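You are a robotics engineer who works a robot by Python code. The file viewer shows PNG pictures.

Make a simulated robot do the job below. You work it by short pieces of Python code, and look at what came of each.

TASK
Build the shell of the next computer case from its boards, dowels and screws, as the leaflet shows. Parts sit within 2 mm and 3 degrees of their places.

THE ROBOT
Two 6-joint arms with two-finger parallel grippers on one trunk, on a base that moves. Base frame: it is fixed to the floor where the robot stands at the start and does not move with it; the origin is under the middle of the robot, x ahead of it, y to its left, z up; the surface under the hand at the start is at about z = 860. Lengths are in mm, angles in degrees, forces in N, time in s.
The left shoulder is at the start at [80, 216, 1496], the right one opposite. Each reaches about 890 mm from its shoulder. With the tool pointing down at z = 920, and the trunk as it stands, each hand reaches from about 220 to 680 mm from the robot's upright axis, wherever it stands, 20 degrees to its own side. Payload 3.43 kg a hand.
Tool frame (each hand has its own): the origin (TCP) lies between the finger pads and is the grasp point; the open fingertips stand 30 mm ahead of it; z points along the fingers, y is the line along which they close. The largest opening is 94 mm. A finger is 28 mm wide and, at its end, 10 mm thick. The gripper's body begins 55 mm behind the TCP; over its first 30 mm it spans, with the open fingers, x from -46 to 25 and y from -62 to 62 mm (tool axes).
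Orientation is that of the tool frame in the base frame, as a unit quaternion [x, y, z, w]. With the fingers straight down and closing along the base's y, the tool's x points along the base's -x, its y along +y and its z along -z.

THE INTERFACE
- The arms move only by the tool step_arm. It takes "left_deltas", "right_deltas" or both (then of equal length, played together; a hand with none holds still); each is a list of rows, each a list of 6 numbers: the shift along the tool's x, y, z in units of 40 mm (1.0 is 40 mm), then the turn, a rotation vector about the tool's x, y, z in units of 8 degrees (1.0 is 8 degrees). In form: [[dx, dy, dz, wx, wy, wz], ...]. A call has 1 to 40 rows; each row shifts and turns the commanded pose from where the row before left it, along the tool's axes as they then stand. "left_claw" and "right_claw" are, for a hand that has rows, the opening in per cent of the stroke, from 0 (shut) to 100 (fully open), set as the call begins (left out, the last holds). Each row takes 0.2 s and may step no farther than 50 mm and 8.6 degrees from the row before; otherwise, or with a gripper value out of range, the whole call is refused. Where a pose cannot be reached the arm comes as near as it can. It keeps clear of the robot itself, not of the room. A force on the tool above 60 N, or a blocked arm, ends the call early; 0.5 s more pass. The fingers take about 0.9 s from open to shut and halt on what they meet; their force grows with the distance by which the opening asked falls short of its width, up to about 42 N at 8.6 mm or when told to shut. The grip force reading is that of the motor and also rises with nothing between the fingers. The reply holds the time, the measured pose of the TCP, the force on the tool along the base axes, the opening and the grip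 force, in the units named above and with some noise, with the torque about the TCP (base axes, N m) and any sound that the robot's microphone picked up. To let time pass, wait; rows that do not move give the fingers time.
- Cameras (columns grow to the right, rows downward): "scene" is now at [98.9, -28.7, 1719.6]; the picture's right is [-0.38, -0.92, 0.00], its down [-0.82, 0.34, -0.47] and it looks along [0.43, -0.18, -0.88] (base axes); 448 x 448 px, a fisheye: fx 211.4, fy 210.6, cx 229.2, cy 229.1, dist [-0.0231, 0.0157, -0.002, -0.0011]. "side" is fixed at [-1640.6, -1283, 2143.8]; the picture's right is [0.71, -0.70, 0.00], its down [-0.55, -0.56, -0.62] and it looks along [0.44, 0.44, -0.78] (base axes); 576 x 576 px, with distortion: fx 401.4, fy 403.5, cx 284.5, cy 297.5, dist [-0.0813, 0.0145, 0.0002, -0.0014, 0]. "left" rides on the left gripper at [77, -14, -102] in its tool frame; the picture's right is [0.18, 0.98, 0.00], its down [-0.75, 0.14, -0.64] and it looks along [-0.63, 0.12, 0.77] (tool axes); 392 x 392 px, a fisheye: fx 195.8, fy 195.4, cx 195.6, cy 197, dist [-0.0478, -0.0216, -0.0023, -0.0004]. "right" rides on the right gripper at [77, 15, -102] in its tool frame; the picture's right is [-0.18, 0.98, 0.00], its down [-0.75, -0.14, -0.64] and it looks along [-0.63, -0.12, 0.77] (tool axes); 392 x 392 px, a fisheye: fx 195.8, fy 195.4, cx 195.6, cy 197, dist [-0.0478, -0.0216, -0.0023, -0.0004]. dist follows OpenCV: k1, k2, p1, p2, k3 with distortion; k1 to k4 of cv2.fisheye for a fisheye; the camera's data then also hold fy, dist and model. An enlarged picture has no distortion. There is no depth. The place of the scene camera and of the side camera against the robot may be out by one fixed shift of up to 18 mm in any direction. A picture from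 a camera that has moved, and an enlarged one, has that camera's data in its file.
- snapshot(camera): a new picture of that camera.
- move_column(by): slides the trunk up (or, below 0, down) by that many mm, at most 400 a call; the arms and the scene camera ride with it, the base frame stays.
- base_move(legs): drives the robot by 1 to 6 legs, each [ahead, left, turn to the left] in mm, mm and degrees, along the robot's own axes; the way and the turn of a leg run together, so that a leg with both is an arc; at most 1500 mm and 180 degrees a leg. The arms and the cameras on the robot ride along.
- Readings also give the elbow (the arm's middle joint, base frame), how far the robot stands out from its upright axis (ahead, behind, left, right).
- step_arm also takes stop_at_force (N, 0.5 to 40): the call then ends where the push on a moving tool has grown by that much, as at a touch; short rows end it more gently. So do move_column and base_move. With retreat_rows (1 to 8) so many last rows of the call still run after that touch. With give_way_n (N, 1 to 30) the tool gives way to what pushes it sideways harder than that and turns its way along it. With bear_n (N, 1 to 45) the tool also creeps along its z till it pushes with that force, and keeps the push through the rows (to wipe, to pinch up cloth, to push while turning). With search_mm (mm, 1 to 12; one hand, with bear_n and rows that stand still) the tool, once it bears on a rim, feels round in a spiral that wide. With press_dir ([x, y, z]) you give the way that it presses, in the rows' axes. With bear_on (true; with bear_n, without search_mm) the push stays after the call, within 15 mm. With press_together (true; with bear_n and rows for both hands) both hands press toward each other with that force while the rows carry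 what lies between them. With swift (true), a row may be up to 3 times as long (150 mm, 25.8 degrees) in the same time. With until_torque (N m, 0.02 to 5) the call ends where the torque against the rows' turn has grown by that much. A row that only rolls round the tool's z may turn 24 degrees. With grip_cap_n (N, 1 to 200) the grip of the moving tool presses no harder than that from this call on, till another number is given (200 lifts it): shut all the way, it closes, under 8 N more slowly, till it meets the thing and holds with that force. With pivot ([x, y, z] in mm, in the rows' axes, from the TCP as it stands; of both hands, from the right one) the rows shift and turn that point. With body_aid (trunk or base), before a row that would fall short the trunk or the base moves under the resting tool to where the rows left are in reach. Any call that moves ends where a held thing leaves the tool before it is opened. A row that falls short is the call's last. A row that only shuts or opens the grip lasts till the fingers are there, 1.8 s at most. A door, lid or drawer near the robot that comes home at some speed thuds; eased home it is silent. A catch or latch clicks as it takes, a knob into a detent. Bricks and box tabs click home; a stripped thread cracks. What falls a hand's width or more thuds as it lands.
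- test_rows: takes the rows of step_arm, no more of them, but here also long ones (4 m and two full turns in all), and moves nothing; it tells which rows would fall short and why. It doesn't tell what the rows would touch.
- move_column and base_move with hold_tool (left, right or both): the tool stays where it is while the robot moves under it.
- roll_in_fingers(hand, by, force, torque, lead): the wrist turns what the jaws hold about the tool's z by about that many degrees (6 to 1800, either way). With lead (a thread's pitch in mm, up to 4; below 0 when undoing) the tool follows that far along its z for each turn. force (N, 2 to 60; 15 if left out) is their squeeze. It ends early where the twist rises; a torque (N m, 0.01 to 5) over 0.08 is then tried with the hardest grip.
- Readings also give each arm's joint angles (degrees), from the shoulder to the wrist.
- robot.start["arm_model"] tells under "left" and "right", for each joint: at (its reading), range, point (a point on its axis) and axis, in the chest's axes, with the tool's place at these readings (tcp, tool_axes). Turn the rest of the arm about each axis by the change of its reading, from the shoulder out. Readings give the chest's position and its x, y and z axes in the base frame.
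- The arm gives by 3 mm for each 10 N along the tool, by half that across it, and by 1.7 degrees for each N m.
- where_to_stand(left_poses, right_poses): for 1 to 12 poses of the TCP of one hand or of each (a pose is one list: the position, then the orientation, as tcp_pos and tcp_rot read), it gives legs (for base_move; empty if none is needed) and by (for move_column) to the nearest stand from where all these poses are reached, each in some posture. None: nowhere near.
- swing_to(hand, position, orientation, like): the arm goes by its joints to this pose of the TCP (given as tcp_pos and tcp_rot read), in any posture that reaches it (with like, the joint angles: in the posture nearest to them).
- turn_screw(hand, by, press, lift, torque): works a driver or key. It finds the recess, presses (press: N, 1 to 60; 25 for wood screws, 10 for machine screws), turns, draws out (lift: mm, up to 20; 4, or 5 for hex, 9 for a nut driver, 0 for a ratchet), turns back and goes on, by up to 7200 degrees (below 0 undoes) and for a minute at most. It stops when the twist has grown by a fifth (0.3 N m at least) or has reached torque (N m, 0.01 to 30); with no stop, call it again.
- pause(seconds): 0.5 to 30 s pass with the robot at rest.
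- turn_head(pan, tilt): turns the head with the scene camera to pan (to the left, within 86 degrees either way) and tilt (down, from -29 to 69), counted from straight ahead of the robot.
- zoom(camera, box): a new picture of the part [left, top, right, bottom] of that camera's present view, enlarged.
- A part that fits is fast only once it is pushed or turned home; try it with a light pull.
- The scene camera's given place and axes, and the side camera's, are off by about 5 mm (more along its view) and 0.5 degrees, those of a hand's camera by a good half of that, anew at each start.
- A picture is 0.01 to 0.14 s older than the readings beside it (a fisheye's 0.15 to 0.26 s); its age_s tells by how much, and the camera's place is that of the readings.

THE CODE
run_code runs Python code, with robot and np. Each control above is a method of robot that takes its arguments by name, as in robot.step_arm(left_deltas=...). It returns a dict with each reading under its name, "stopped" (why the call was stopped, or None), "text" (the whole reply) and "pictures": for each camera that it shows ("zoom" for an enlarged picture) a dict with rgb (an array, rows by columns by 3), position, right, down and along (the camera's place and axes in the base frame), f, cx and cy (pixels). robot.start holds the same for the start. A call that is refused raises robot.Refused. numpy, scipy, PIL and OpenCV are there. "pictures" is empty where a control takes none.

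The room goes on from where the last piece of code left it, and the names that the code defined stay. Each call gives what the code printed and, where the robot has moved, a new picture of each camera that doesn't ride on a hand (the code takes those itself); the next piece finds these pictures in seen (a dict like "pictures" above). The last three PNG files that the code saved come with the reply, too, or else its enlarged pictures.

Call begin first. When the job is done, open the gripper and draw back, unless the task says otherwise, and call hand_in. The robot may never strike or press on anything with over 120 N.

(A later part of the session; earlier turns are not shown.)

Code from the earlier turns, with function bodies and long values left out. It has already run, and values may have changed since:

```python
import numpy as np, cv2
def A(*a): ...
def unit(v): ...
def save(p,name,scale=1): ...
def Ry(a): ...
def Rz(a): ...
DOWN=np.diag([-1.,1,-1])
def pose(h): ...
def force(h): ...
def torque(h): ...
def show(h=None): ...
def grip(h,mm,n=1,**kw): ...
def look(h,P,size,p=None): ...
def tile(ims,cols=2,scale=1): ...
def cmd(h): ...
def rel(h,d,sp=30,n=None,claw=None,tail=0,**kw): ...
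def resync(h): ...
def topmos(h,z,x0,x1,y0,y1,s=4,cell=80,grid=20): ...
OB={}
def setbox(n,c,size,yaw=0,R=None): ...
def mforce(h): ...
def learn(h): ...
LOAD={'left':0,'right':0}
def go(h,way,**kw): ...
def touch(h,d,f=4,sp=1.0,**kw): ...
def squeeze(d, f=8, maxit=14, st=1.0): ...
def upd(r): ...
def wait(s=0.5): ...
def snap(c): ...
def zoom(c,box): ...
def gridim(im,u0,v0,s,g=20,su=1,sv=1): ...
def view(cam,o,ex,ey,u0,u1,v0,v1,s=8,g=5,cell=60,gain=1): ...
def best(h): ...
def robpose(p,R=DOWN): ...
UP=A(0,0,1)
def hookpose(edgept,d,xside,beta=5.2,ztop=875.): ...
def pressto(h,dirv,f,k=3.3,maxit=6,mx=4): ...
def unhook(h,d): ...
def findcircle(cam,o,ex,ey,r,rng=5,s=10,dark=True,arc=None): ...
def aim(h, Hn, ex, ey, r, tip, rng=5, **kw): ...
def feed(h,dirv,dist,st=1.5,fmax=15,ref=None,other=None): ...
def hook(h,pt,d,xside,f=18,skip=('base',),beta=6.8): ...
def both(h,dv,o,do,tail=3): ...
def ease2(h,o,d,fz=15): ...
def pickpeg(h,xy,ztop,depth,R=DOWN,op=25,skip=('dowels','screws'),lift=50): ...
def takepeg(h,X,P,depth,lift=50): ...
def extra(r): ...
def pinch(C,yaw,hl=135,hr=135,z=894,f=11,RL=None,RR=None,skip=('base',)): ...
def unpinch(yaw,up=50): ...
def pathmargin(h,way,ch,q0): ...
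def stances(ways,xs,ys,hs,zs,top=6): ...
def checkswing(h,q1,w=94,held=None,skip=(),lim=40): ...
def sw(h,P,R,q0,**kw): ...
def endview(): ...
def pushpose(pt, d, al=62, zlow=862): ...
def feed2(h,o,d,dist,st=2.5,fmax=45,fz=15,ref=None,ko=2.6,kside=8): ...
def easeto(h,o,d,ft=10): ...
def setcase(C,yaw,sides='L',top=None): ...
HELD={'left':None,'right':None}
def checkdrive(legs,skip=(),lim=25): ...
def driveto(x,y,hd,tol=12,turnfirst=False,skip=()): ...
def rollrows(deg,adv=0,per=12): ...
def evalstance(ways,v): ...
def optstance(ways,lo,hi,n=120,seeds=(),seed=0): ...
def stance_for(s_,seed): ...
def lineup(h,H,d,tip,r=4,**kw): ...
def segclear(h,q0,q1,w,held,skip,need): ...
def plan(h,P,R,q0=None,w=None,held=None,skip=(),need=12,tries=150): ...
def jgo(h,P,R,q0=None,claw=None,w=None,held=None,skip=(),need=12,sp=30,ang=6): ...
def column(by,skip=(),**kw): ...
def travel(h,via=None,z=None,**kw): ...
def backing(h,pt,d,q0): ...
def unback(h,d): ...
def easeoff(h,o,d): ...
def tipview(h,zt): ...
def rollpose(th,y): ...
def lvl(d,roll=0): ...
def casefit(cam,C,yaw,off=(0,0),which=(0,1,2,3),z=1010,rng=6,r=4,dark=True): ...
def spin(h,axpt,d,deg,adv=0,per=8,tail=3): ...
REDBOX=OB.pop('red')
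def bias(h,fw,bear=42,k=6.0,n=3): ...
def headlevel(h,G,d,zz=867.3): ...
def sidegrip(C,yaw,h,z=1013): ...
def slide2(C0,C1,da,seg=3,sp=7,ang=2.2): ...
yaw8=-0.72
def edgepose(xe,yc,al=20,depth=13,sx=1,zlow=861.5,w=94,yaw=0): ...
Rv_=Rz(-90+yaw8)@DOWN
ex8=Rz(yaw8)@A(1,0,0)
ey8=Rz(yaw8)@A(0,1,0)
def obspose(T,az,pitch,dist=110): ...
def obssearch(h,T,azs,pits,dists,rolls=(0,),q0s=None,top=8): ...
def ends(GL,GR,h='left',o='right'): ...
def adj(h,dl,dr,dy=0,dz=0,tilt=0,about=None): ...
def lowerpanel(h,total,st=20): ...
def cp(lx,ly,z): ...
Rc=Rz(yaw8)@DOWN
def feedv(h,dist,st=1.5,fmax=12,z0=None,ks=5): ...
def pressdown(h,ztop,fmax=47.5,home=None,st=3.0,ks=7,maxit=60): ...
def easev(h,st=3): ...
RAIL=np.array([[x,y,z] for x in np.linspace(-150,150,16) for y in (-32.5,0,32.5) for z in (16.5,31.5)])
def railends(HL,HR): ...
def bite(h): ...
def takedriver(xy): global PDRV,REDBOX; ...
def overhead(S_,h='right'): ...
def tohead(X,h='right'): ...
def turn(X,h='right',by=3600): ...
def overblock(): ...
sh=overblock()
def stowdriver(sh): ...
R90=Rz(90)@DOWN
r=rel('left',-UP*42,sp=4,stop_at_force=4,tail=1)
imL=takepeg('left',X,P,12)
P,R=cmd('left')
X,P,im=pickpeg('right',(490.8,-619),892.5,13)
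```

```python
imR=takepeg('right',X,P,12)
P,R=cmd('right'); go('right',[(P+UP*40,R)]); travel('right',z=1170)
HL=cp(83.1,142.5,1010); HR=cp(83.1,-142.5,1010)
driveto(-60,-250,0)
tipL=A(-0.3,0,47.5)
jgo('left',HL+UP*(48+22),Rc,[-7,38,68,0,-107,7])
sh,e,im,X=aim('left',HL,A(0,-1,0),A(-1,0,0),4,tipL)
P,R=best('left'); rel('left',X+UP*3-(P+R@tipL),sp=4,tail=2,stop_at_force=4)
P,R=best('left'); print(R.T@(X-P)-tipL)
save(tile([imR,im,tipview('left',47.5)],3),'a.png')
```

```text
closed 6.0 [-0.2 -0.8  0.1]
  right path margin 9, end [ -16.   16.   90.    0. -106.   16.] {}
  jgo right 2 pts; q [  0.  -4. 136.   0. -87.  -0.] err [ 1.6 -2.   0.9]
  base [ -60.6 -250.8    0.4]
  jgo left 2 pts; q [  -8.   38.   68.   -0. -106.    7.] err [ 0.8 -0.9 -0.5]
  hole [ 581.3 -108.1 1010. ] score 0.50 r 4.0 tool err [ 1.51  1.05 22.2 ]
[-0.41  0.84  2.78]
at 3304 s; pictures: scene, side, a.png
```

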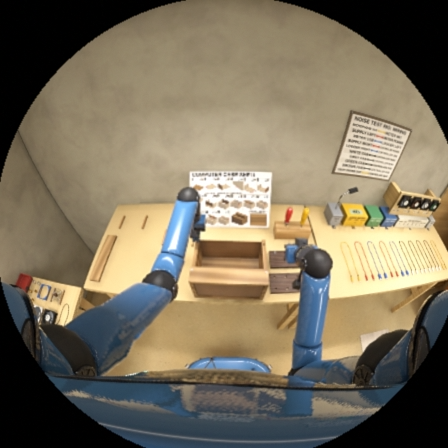

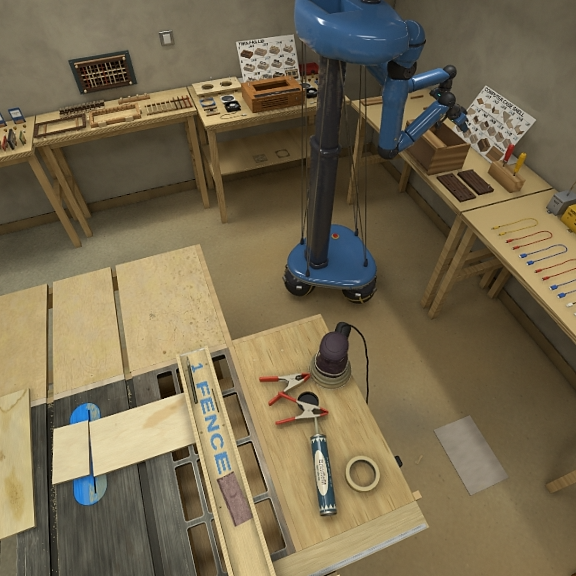

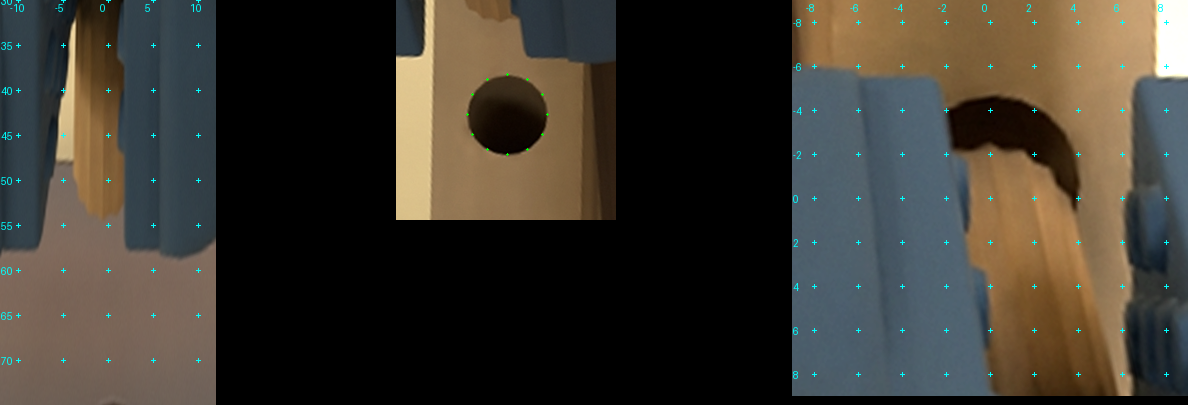

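```python
rel('left',R@A(0,0.4,0),tail=3)
feedv('left',18,2,fmax=14,z0=1057.5,ks=0); save(tile([look('right',HL+UP*5,30),tipview('left',47.5)]),'a.png')
```

```text
depth -1.1 [-1.6 -0.2 -0.1] [ 0.06  0.06 -0.03]
   depth -1.1 [-1.6 -1.5  2.2] [-0.04  0.   -0.01]
   depth 0.1 [-0.7 -1.1  5. ] [0.02 0.02 0.  ]
   depth 2.9 [-3.1 -0.4  6.9] [-0.01  0.05  0.  ]
   depth 2.0 [-3.5 -1.1  8.9] [-0.02  0.06  0.01]
   depth 3.1 [-4.  -0.8 10.6] [-0.02  0.07 -0.04]
   depth 4.0 [-4.1 -1.7 12.4] [-0.04  0.08  0.01]
   depth 6.3 [-4.6 -1.3 13. ] [-0.07  0.06 -0.03]
   depth 6.5 [-5.6 -1.7 16.8] [-0.01  0.13 -0.02]
at 3314 s; pictures: scene, side, a.png
```

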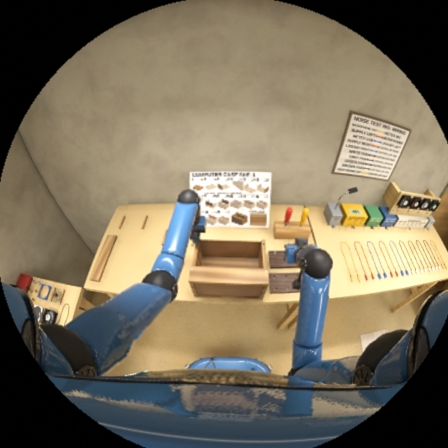

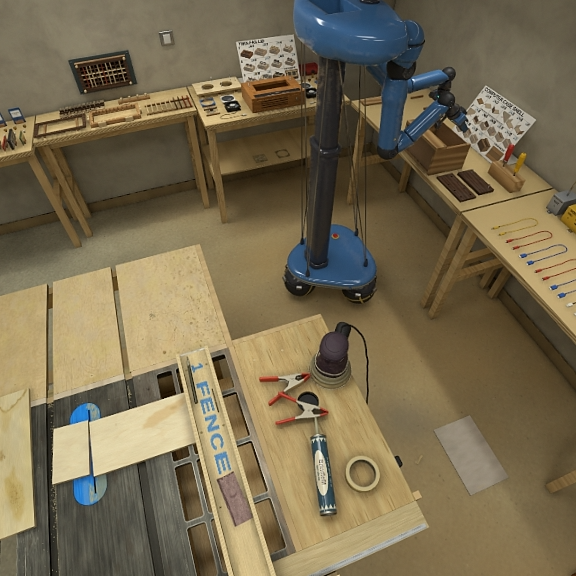

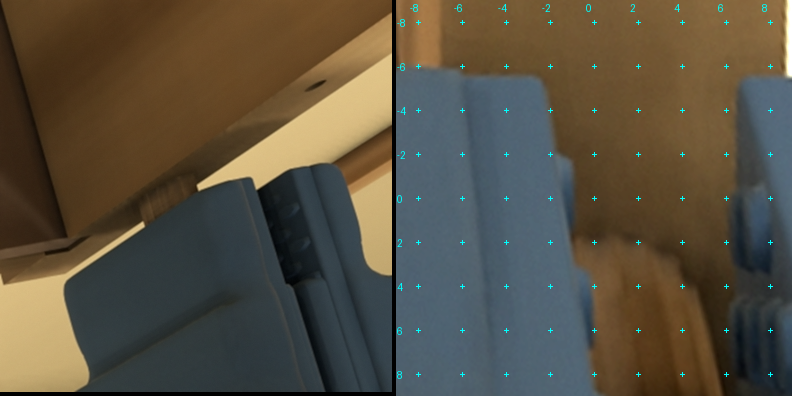

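```python
def drivehome(h,X):
    easev(h); grip(h,22,n=2); resync(h)
    P,R=best(h); rel(h,A(X[0],X[1],1010+25+30+8)-P,sp=5,tail=1); grip(h,0,n=2)
    P,R=best(h); rel(h,A(X[0]-P[0],X[1]-P[1],0),tail=1)
    touch(h,[0,0,-20],f=3,sp=2); print(pose(h)[0][2]-1040)
    pressdown(h,1010,fmax=47)
    easev(h); rel(h,UP*30,sp=6,tail=1); learn(h)
    o='right' if h=='left' else 'left'
    c=snap(o)['position']; v=unit((X-c)*A(1,1,0)); u=np.cross(v,UP); print('elev',np.degrees(np.arctan2(c[2]-1010,np.hypot(*(X-c)[:2]))))
    return tile([view(o,A(X[0],X[1],1010),u,-UP,-15,15,-15,8,s=14,g=2),look(h,X,50)])
save(drivehome('left',X),'a.png')
```

```text
eased [ 579.7 -108.2 1050.9] [-0.1 -0.4  0.7]
  touch left stopped in row 8 ( [ 582.  -106.8 1060.8] [0.3 0.3 0.5] 
20.799999999999955
   proud 20.8 [ 581.6 -106.9] [0.8 0.3 6. ] [0.03 0.   0.04]
   proud 20.5 [ 581.5 -106.9] [-1.6  1.4 16.6] [ 0.03  0.08 -0.01]
   proud 18.9 [ 581.3 -107.5] [-0.7  2.1 22.8] [ 0.05  0.02 -0.04]
   proud 16.0 [ 581.9 -106.1] [-2.   1.  28.6] [-0.02  0.07  0.01]
   proud 13.3 [ 581.2 -107.3] [-2.3  1.5 33.8] [0.02 0.15 0.  ]
   proud 11.1 [ 581.9 -106.2] [-2.2  2.  39.2] [-0.01  0.07 -0.01]
   proud 9.5 [ 579.8 -106.9] [-1.7  2.  41.3] [0.04 0.07 0.02]
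   proud 9.1 [ 581.6 -107. ] [-0.6  0.9 42.9] [-0.07  0.02 -0.02]
   proud 9.6 [ 580.9 -106.9] [-0.4  1.7 44.9] [ 0.02  0.02 -0.03]
   proud 8.0 [ 581.2 -105.6] [-0.1  0.7 46.2] [-0.07  0.03  0.  ]
   proud 7.6 [ 581.2 -105.6] [-0.5  1.2 47.4] [-0.02  0.05  0.05]
  eased [ 579.9 -104.4 1048.5] [-0.2 -0.4  0.2]
elev 22.217267331555856
at 3346 s; pictures: scene, side, a.png
```

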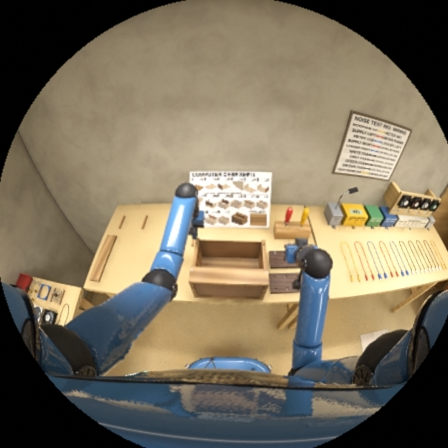

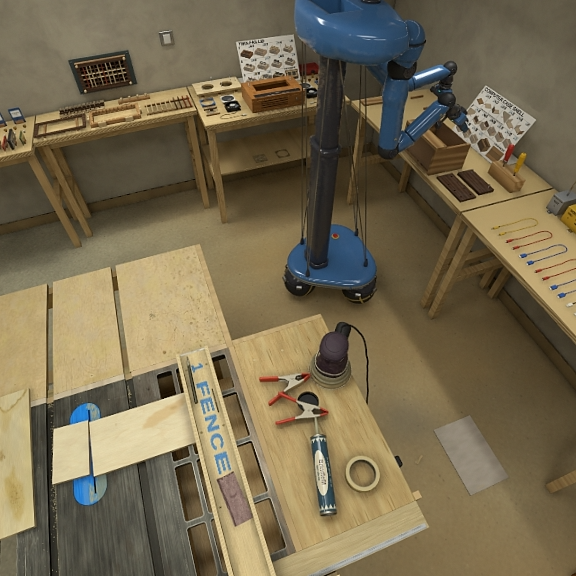

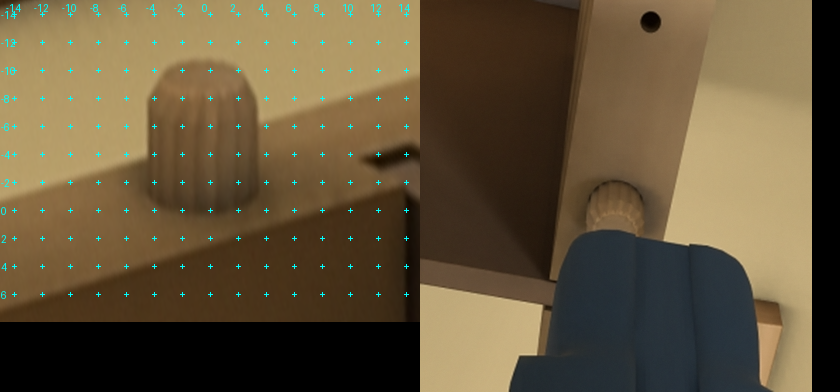

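```python
travel('left',z=1170)
tipR=A(0,0,48.3)
jgo('right',HR+UP*(48+22),Rc,[-7,38,68,0,-107,-7])
sh,e,im,X=aim('right',HR,A(0,-1,0),A(-1,0,0),4,tipR)
P,R=best('right'); rel('right',X+UP*3-(P+R@tipR),sp=4,tail=2,stop_at_force=4)
P,R=best('right'); print(R.T@(X-P)-tipR)
save(tile([im,tipview('right',48.3)],2),'a.png')
```

```text
jgo left 2 pts; q [ -0.  -3. 136.  -0. -87.   0.] err [-0.6  0.2  2.8]
  jgo right 2 pts; q [  -7.   36.   71.    0. -108.    8.] err [-1.4  0.9  0.3]
  hole [ 576.8 -392.4 1010. ] score 0.50 r 3.8 tool err [ 1.12  0.25 21.84]
[0.36 0.33 2.74]
at 3354 s; pictures: scene, side, a.png
```

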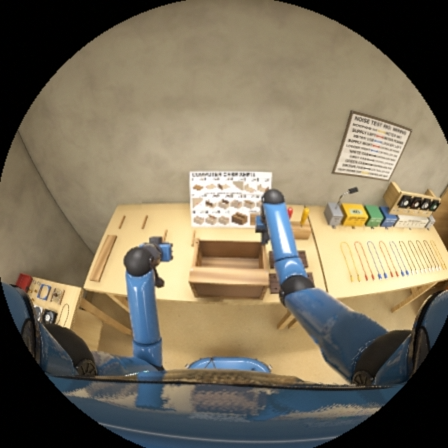

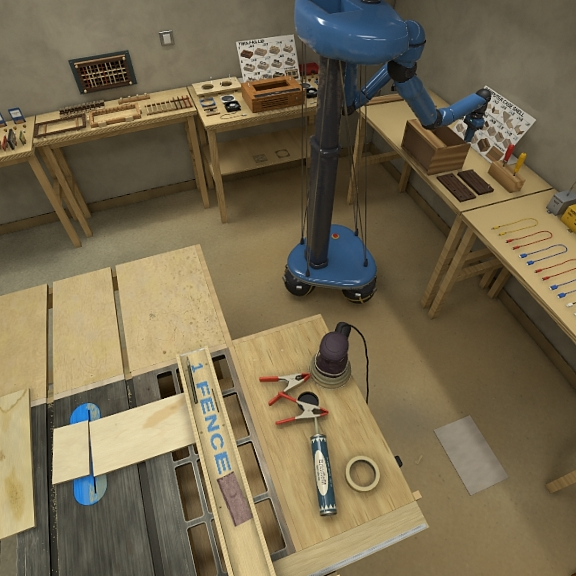

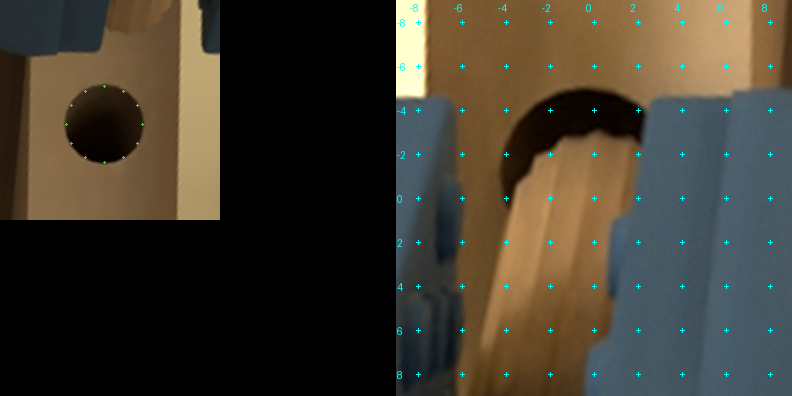

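```python
rel('right',R@A(0,-0.4,0),tail=3)
feedv('right',16,2,fmax=14,z0=1058.3,ks=0); save(tile([look('left',HR+UP*5,30),tipview('right',48.3)]),'a.png')
```

```text
depth -0.7 [-0.3 -0.1 -0.2] [ 0.04  0.04 -0.04]
   depth 0.7 [-2.5 -0.9  2.2] [-0.07  0.09  0.02]
   depth 1.1 [-3.5 -1.   5.2] [ 0.01  0.08 -0.01]
   depth 1.5 [-3.5 -0.7  6.1] [ 0.01  0.06 -0.01]
   depth 4.0 [-3.  -0.9  8. ] [ 0.    0.07 -0.02]
   depth 5.1 [-3.5 -1.4  9.3] [-0.01  0.07  0.02]
   depth 5.8 [-1.7 -1.1 11.5] [-0.    0.05  0.02]
   depth 7.3 [-2.3 -1.1 11. ] [-0.03  0.02 -0.01]
at 3363 s; pictures: scene, side, a.png
```

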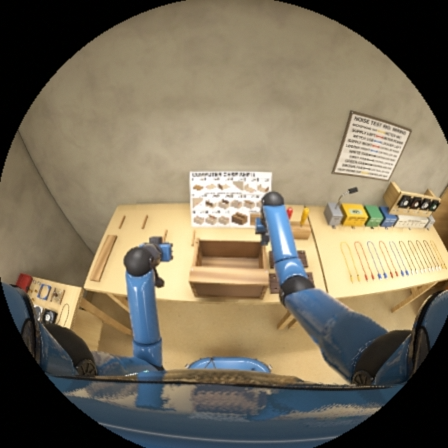

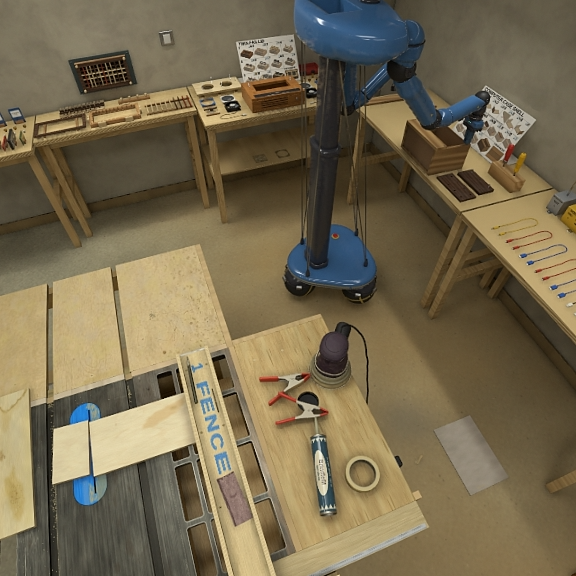

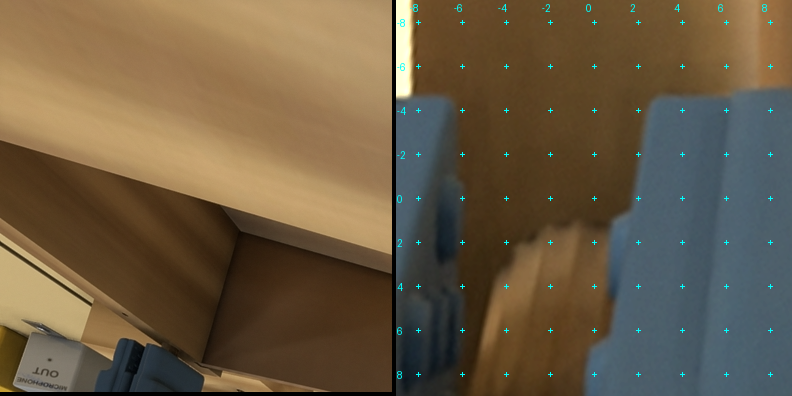

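```python
save(drivehome('right',X),'a.png')
```

```text
eased [ 575.2 -392.8 1050.1] [-0.9 -0.3 -0.6]
  touch right stopped in row 8 ( [ 576.1 -392.1 1060.9] [ 0.8 -0.1  1.9] 
20.90000000000009
   proud 20.8 [ 576.4 -392.5] [-0.3  0.3  6.3] [ 0.   -0.01  0.05]
   proud 20.7 [ 576.1 -392. ] [-1.8 -1.3 15.4] [-0.01  0.05 -0.06]
   proud 17.5 [ 575.8 -392.9] [-0.2 -1.6 21.2] [-0.07  0.02 -0.01]
   proud 15.4 [ 575.1 -390.6] [-2.9 -0.1 27.4] [-0.03  0.07 -0.03]
   proud 13.6 [ 576.9 -388.5] [-0.5  4.5 33.1] [ 0.1   0.01 -0.01]
   proud 11.7 [ 576.  -388.2] [-1.2  3.1 39.1] [-0.11  0.06  0.02]
   proud 11.1 [ 576.8 -388.5] [ 0.1  2.  40.8] [-0.15 -0.01  0.03]
   proud 10.8 [ 576.7 -388.6] [ 0.   2.1 42.5] [-0.16 -0.01 -0.01]
   proud 8.8 [ 577.5 -388.2] [ 0.1  0.6 43.2] [-0.22 -0.01  0.04]
   proud 8.9 [ 575.9 -387.6] [-0.5  1.6 45.7] [-0.16  0.05  0.01]
   proud 8.5 [ 575.8 -387.5] [-1.1  0.7 47.1] [-0.25  0.07  0.03]
  eased [ 576.2 -389.5 1048.2] [-0.1 -0.1  0.1]
elev 22.760786897988403
at 3395 s; pictures: scene, side, a.png
```

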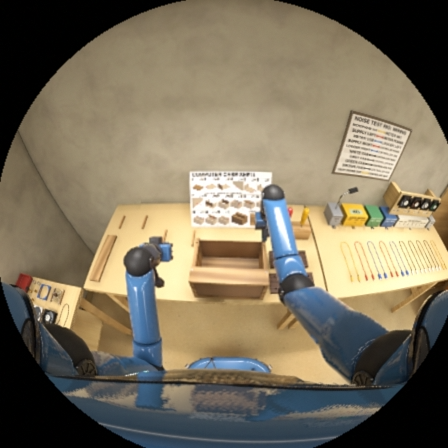

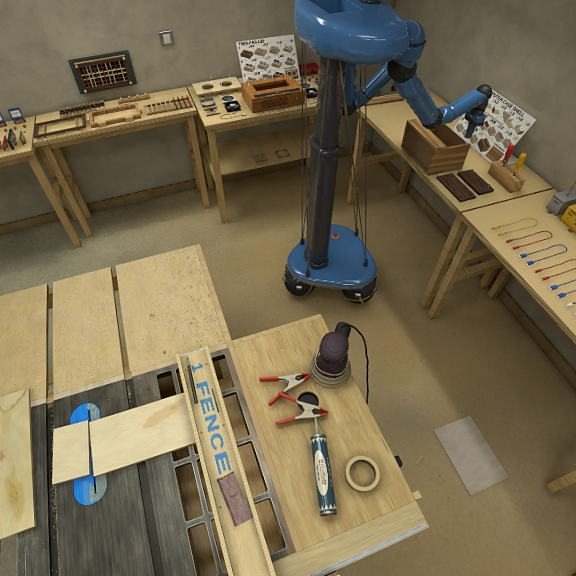

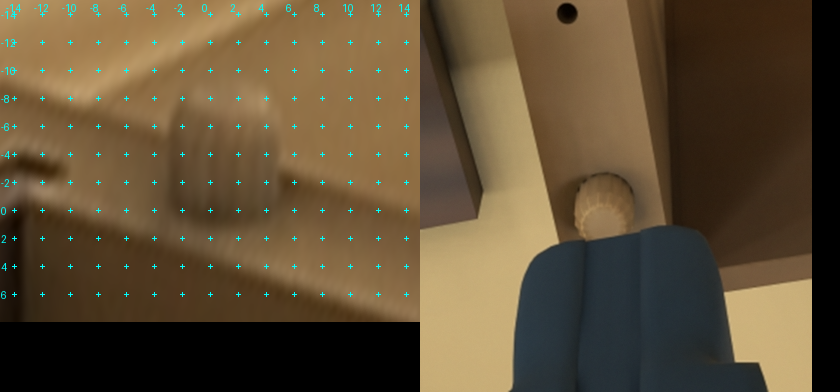

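```python
travel('right',z=1170); grip('right',30)
setbox('dowBL',cp(83.1,142.5,1014),[8,8,8]); setbox('dowBR',cp(83.1,-142.5,1014),[8,8,8])
driveto(-25,130,0)
Rr=Rz(-1.5)@DOWN
jgo('left',A(565,441.5,1010),Rr,[10,25,75,0,-100,-10],claw=100)
go('left',[(A(565,441.5,985),Rr)],sp=12)
hs=[];ims=[]
for lx in (-142.5,142.5):
    n=A(565,441.5,875)+Rz(-1.5)@A(lx,-19.5,0)
    X,im,b=findcircle('left',n,A(0,-1,0),A(-1,0,0),4.2,rng=7,s=12); hs.append(X); ims.append(im); print(X,b)
save(tile(ims),'a.png'); save(topmos('left',875,400,730,395,490,s=3,grid=10),'b.png')
```

```text
jgo right 2 pts; q [ -0.  -4. 136.  -0. -87.   0.] err [1.  1.  0.9]
  base [-28.6 135.7   0.4]
  jgo left 2 pts; q [   9.   28.   73.   -0. -101.  -11.] err [-0.6 -1.1  1.2]
  left path margin 16, end [  9.  28.  69.  -0. -97. -11.] {}
[422.14 428.44 875.  ] (np.float64(0.27184956506853075), np.float64(-2.7000000000000153), np.float64(-0.10000000000002451), 4.2)
[708.24 419.88 875.  ] (np.float64(0.2121902420386425), np.float64(-1.6000000000000192), np.float64(-1.3000000000000203), 4.2)
at 3406 s; pictures: scene, side, a.png, b.png
```

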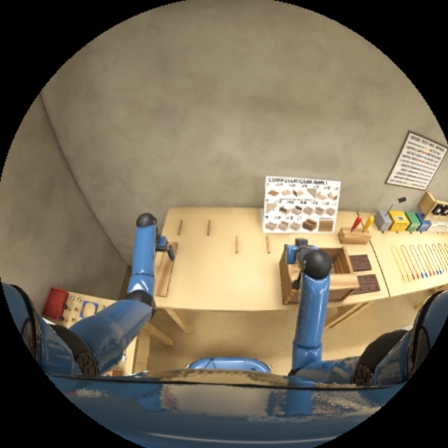

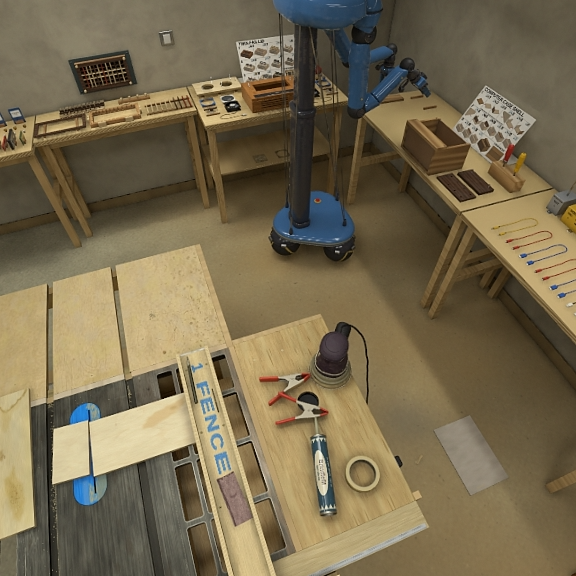

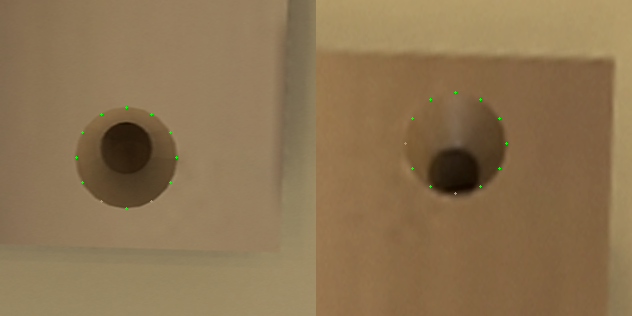

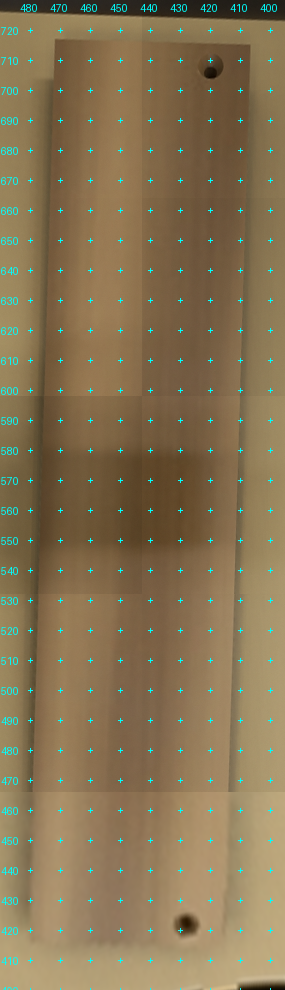

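```python
Pr=A(565.5,443.3,892); Rr=Rz(-1.7)@DOWN
go('left',[(Pr+UP*25,Rr)],sp=12,claw=90,skip=('railL',)); P,R=best('left'); print(P-Pr)
rel('left',Pr-P,sp=5,stop_at_force=5,tail=2); P,R=best('left'); print(P-Pr)
grip('left',0,n=3); wait(); show('left'); Pg,Rg=best('left'); print(Pg-Pr)
OB.pop('railL'); HELD['left']=RAIL; LOAD['left']=2.5
rel('left',UP*15,sp=3,stop_at_force=8,tail=1)
go('left',[(Pr+A(0,0,90),Rr),(A(620,340,1090),Rz(-45)@DOWN),(A(620,330,1090),Rv_)],held=RAIL,sp=14); show('left')
save(look('scene',A(620,330,1070),400),'a.png')
```

```text
left path margin 22, end [  9.  29.  54.  -0. -83. -12.] {}
[ 0.02  1.55 26.59]
[-0.21 -1.69 -0.23]
left P [565.5 442.4 891.9] x [-1.     0.03   0.001] z [-0.001  0.004 -1.   ] F [ 0.1 -0.3  0.9] T [-0.02  0.04 -0.01] w 64.3 g 41.7 q [  9  31  46   0 -77 -12]
[ 0.47 -1.63 -0.18]
  left path margin 7, end [  -3.   39.   69.   -0. -108.  -89.] {}
left P [ 619.1  329.5 1090.2] x [ 0.009  1.    -0.004] z [ 0.002 -0.004 -1.   ] F [ 0.2  0.1 -2.6] T [-0.02  0.02 -0.02] w 64.3 g 42.0 q [  -3   38   70    0 -108  -88]
at 3421 s; pictures: scene, side, a.png
```

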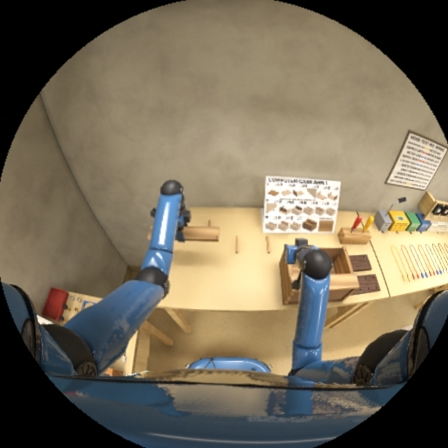

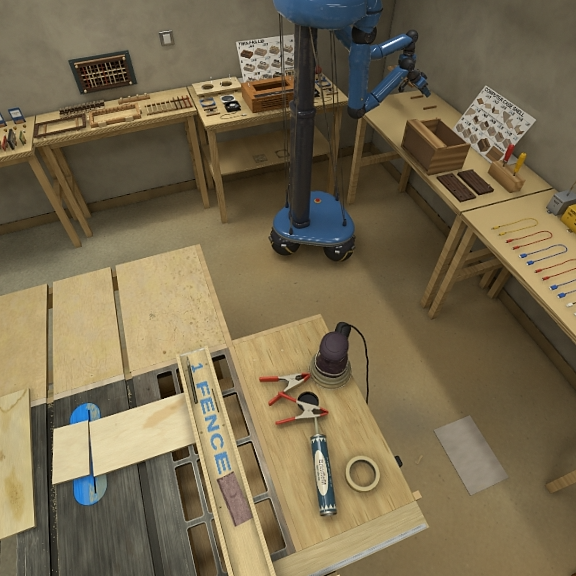

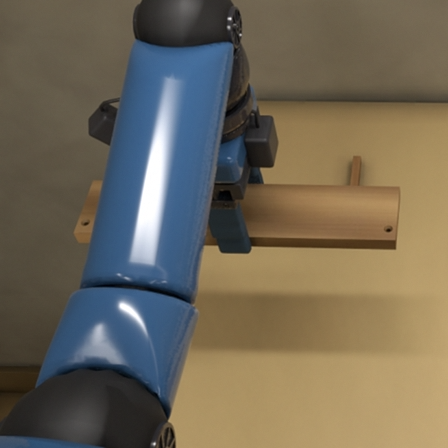

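```python
T14=cp(77.5,0,1041.5)
driveto(-62,-440,0)
go('left',[(T14+UP*42,Rv_)],held=RAIL,sp=12); show('left')
Po,Ro=obspose(cp(83,-150,1015),70,0,95); Ro=Ro@Rz(80)
jgo('right',Po,Ro,[4,24,43,96,-76,146],claw=100)
print(snap('right')['position']-HR)
save(tile([view('right',HR,-ex8,-UP,-35,45,-70,10,s=7),view('right',HL,-ex8,-UP,-35,45,-70,10,s=7)]),'a.png')
```

```text
base [ -56.1 -446.     0.5]
  left path margin 6, end [  -3.   36.   73.   -0. -109.  -88.] {}
left P [ 574.4 -251.6 1085. ] x [0.009 1.    0.003] z [ 0.007  0.003 -1.   ] F [-0.   1.  -2.5] T [ 0.01 -0.02  0.  ] w 64.3 g 41.7 q [  -3   35   74    0 -109  -88]
  jgo right 2 pts; q [  3.  22.  45.  97. -74. 146.] err [ 0.7 -0.8 -0.1]
[   7.97 -217.48    4.79]
at 3434 s; pictures: scene, side, a.png
```

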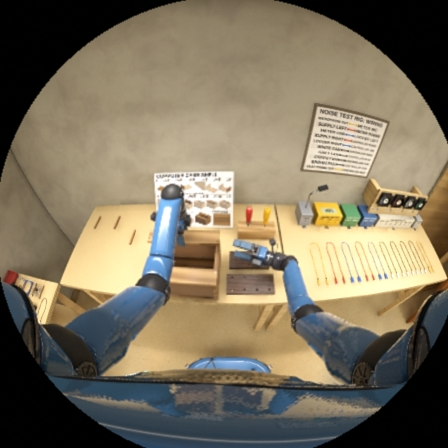

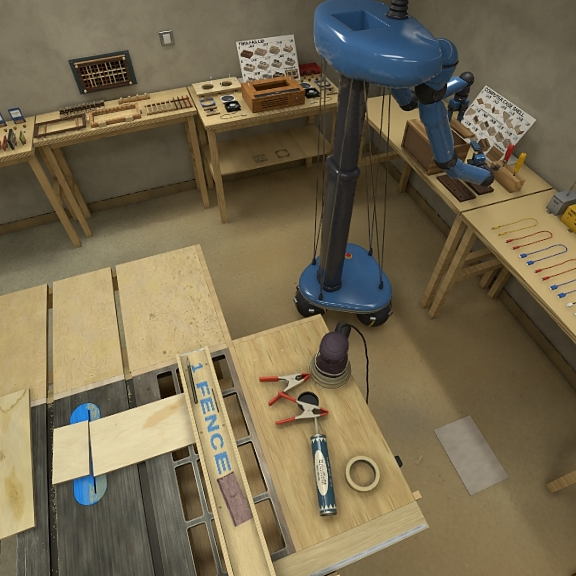

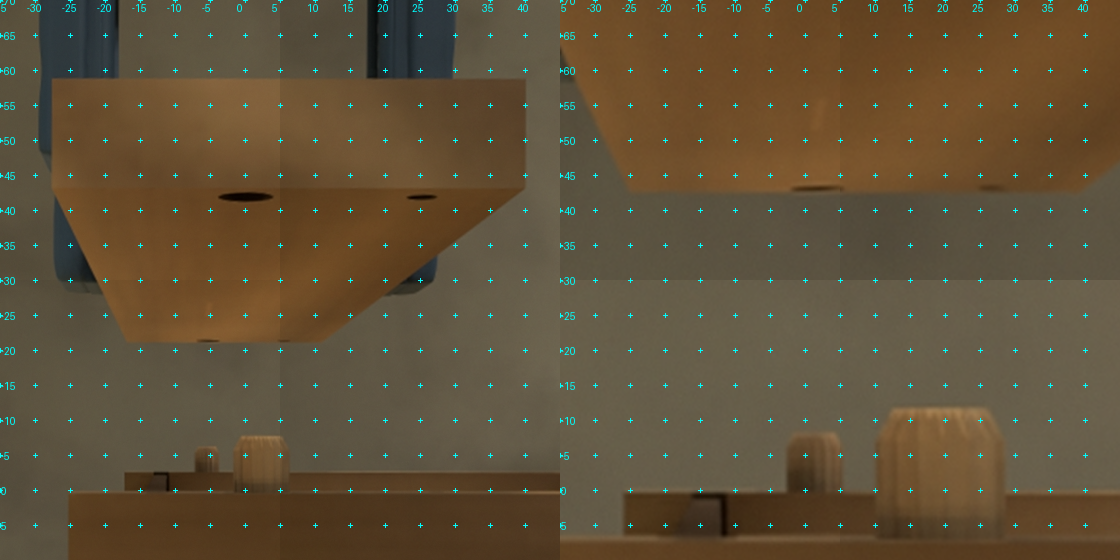

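```python
def railends(HL,HR):
    a=view('right',HR,-ex8,-UP,-30,10,-16,4,s=14,g=2,gain=1.5); b=view('right',HL,-ex8,-UP,-30,10,-16,4,s=14,g=2,gain=1.5)
    c=view('scene',HR-ex8*38,-ey8,-UP,-15,20,-41,-1,s=14,g=5,gain=1.2)
    print(best('left')[0].round(1),mforce('left').round(1),torque('left').round(2)); return tile([np.vstack([a,b]),c],2)
adj('left',0.3,-2.2,dy=1.0); rel('left',-UP*31,sp=5,tail=2,stop_at_force=4)
save(railends(HL,HR),'a.png'); save(look('scene',HR+UP*10,100),'b.png')
```

```text
[ 574.  -250.9 1052.2] [ 0.1 -0.  -2.2] [-0.    0.01 -0.01]
at 3437 s; pictures: scene, side, a.png, b.png
```

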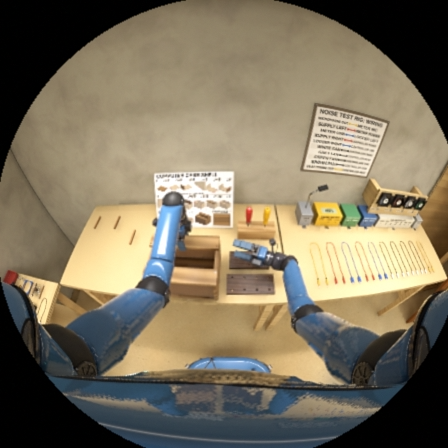

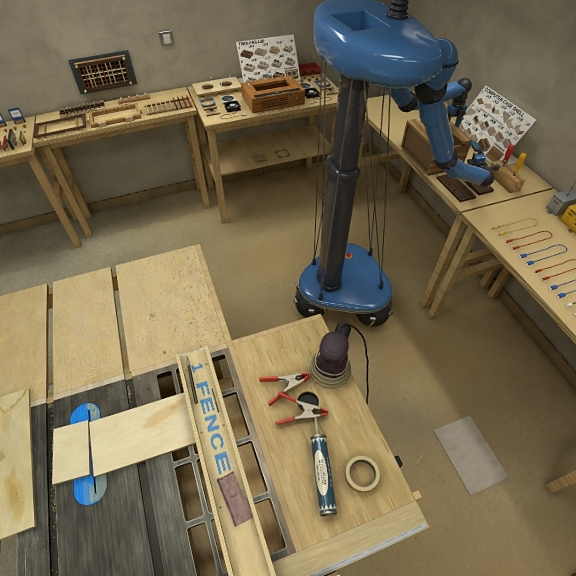

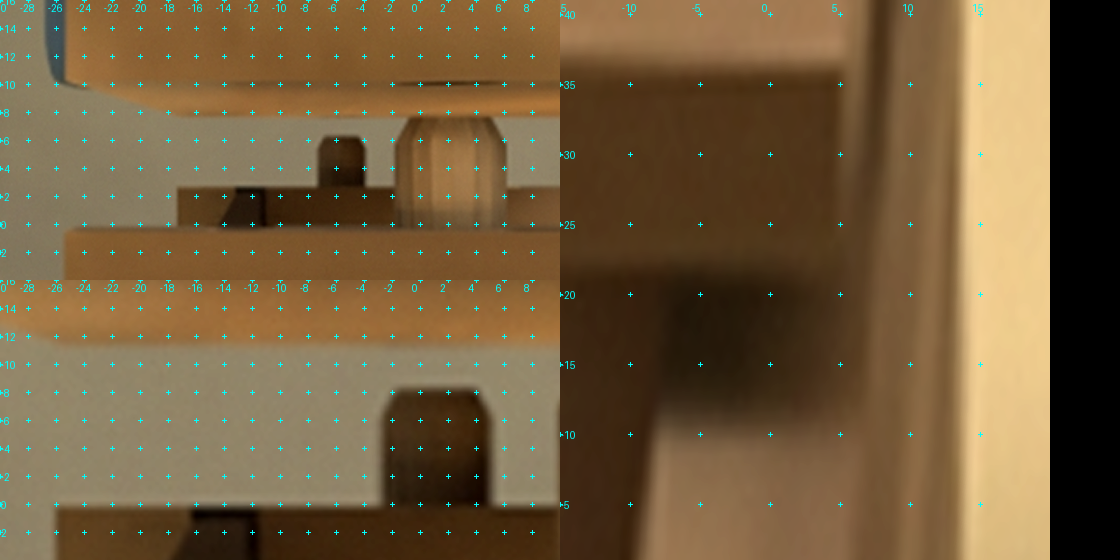

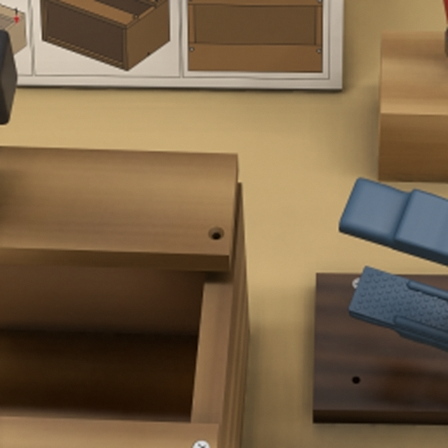

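```python
adj('left',0,0,dy=-1.6,dz=-0.5,tilt=-0.2,about=A(0,0,31.5))
save(railends(HL,HR),'a.png')
```

```text
[ 573.2 -252.8 1052.9] [ 0.6 -0.1 -2. ] [-0.   -0.01  0.01]
at 3439 s; pictures: scene, side, a.png
```

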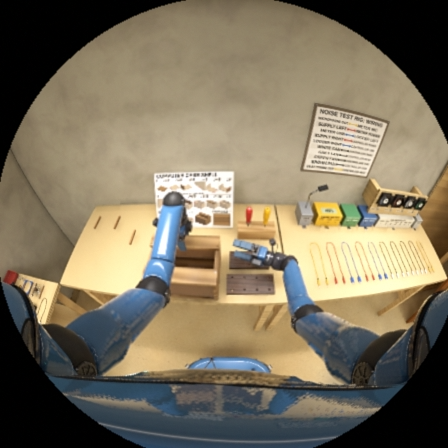

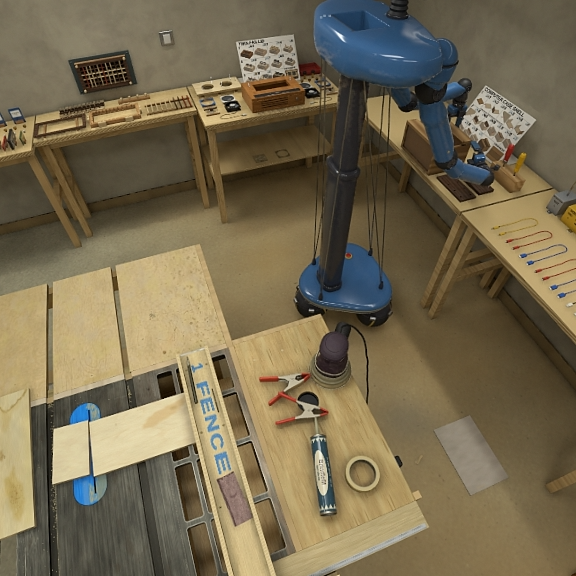

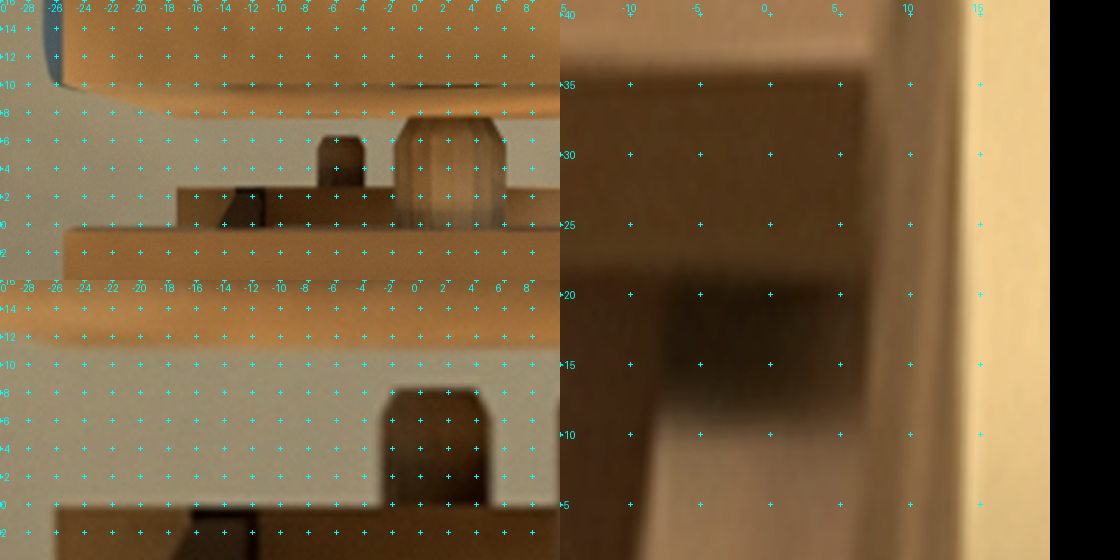

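```python
adj('left',0,0,dz=-3,tilt=-0.15,about=A(0,0,31.5)); print(mforce('left'))
feedv('left',8,2,fmax=5,z0=1041.5+8,ks=0)
save(railends(HL,HR),'a.png')
```

```text
[ 0.45  0.15 -2.18]
   depth 1.9 [-0.8  0.3 -1.5] [0.14 0.03 0.12]
   depth 1.6 [-0.7  1.8  2. ] [0.12 0.01 0.19]
   depth 2.8 [-1.1  2.5  5.5] [0.16 0.02 0.2 ]
[ 573.1 -251.8 1047. ] [-1.2  2.2  5.2] [0.14 0.08 0.21]
at 3443 s; pictures: scene, side, a.png
```

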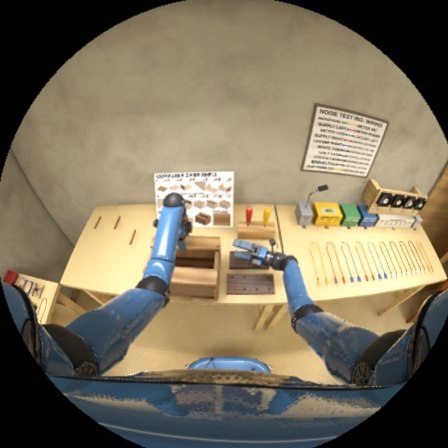

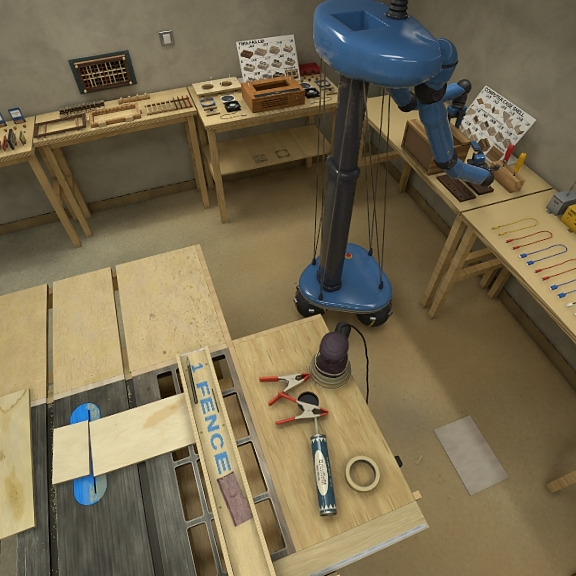

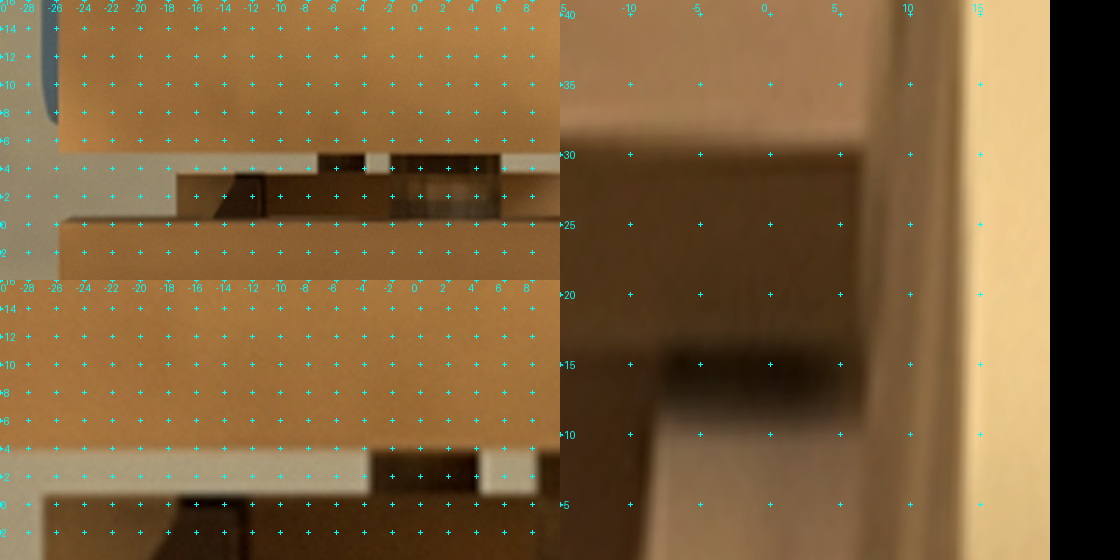

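```python
feedv('left',8,2,fmax=11,z0=1041.5+8,ks=8)
P,R=best('left'); print('gaps L,R',(P+R@A(142.5,0,31.5))[2]-1010,(P+R@A(-142.5,0,31.5))[2]-1010)
save(railends(HL,HR),'a.png')
```

```text
depth 3.3 [0.7 1.2 7.1] [ 0.17 -0.01  0.23]
   depth 2.7 [0.6 1.2 9.5] [0.13 0.08 0.22]
   depth 4.4 [-1.8 -0.8 11.5] [0.16 0.08 0.2 ]
gaps L,R 3.7246116565482907 4.01879195898232
[ 574.  -251.7 1045.4] [-1.9 -0.3 12. ] [0.15 0.07 0.26]
at 3446 s; pictures: scene, side, a.png
```

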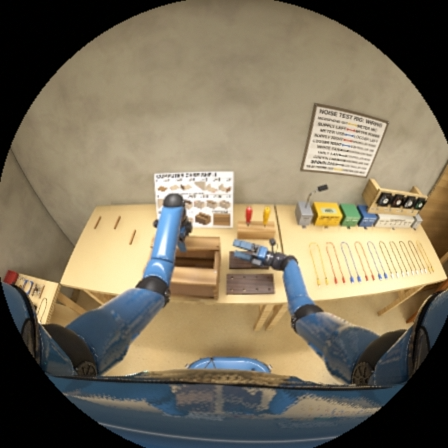

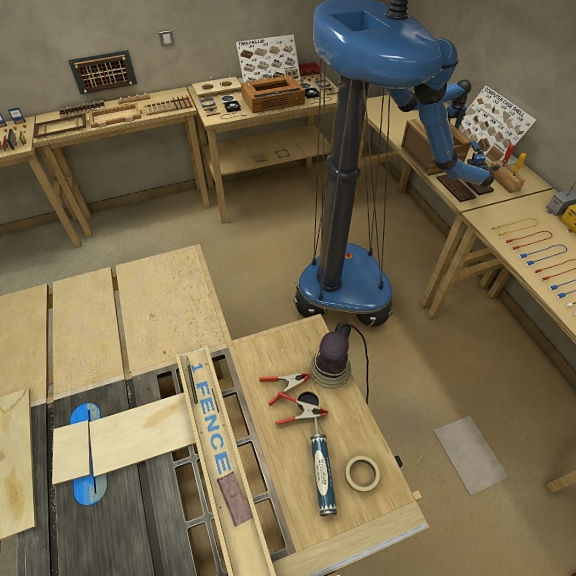

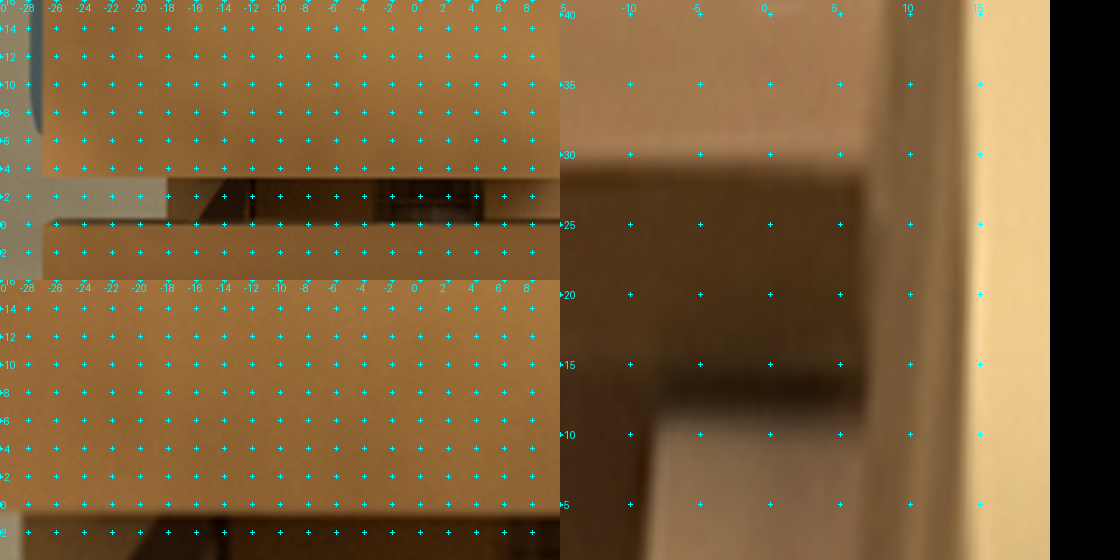

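```python
easev('left'); grip('left',80,n=2); HELD['left']=None; LOAD['left']=0; resync('left')
setbox('railB',cp(77.5,0,1017.5),[65,300,15],yaw8); OB.pop('dowBL'); OB.pop('dowBR')
P,R=best('left'); rel('left',UP*(1068-P[2]),sp=6,tail=1); grip('left',0,n=2)
P,R=best('left'); rel('left',cp(81,0,1066)-P,sp=6,tail=1)
touch('left',[0,0,-12],f=3,sp=1.5)
pressdown('left',1025,fmax=40)
save(railends(HL,HR),'a.png')
easev('left'); rel('left',UP*35,sp=6,tail=1); learn('left')
```

```text
eased [ 574.3 -251.6 1045.1] [-0.4 -0.2 -1.1]
  touch left stopped in row 7 ( [ 577.3 -251.7 1057.7] [-1.  -0.4  1.2] 
   proud 2.7 [ 576.9 -251.8] [1.2 0.1 4.6] [ 0.02 -0.06  0.02]
   proud 2.3 [ 577.6 -250.5] [-0.   1.  14.7] [ 0.02  0.02 -0.05]
   proud 2.1 [ 578.4 -252.6] [-2.6 -0.  22.8] [-0.03  0.1  -0.01]
   proud -0.6 [ 576.8 -251.3] [-1.4 -0.8 30.4] [0.01 0.12 0.01]
   proud -0.6 [ 576.7 -251.3] [-0.6  0.4 35.5] [-0.03  0.03 -0.02]
   proud -0.6 [ 576.7 -251.3] [-2.4  0.8 39.9] [ 0.07  0.09 -0.01]
   proud -0.2 [ 576.1 -250.4] [-1.8  1.4 40.9] [0.03 0.07 0.  ]
[ 576.  -251.2 1054.9] [-0.8  0.9 40.7] [-0.22  0.2   0.02]
  eased [ 575.3 -250.2 1055.4] [ 0.5 -0.5  0.4]
at 3472 s; pictures: scene, side, a.png
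```

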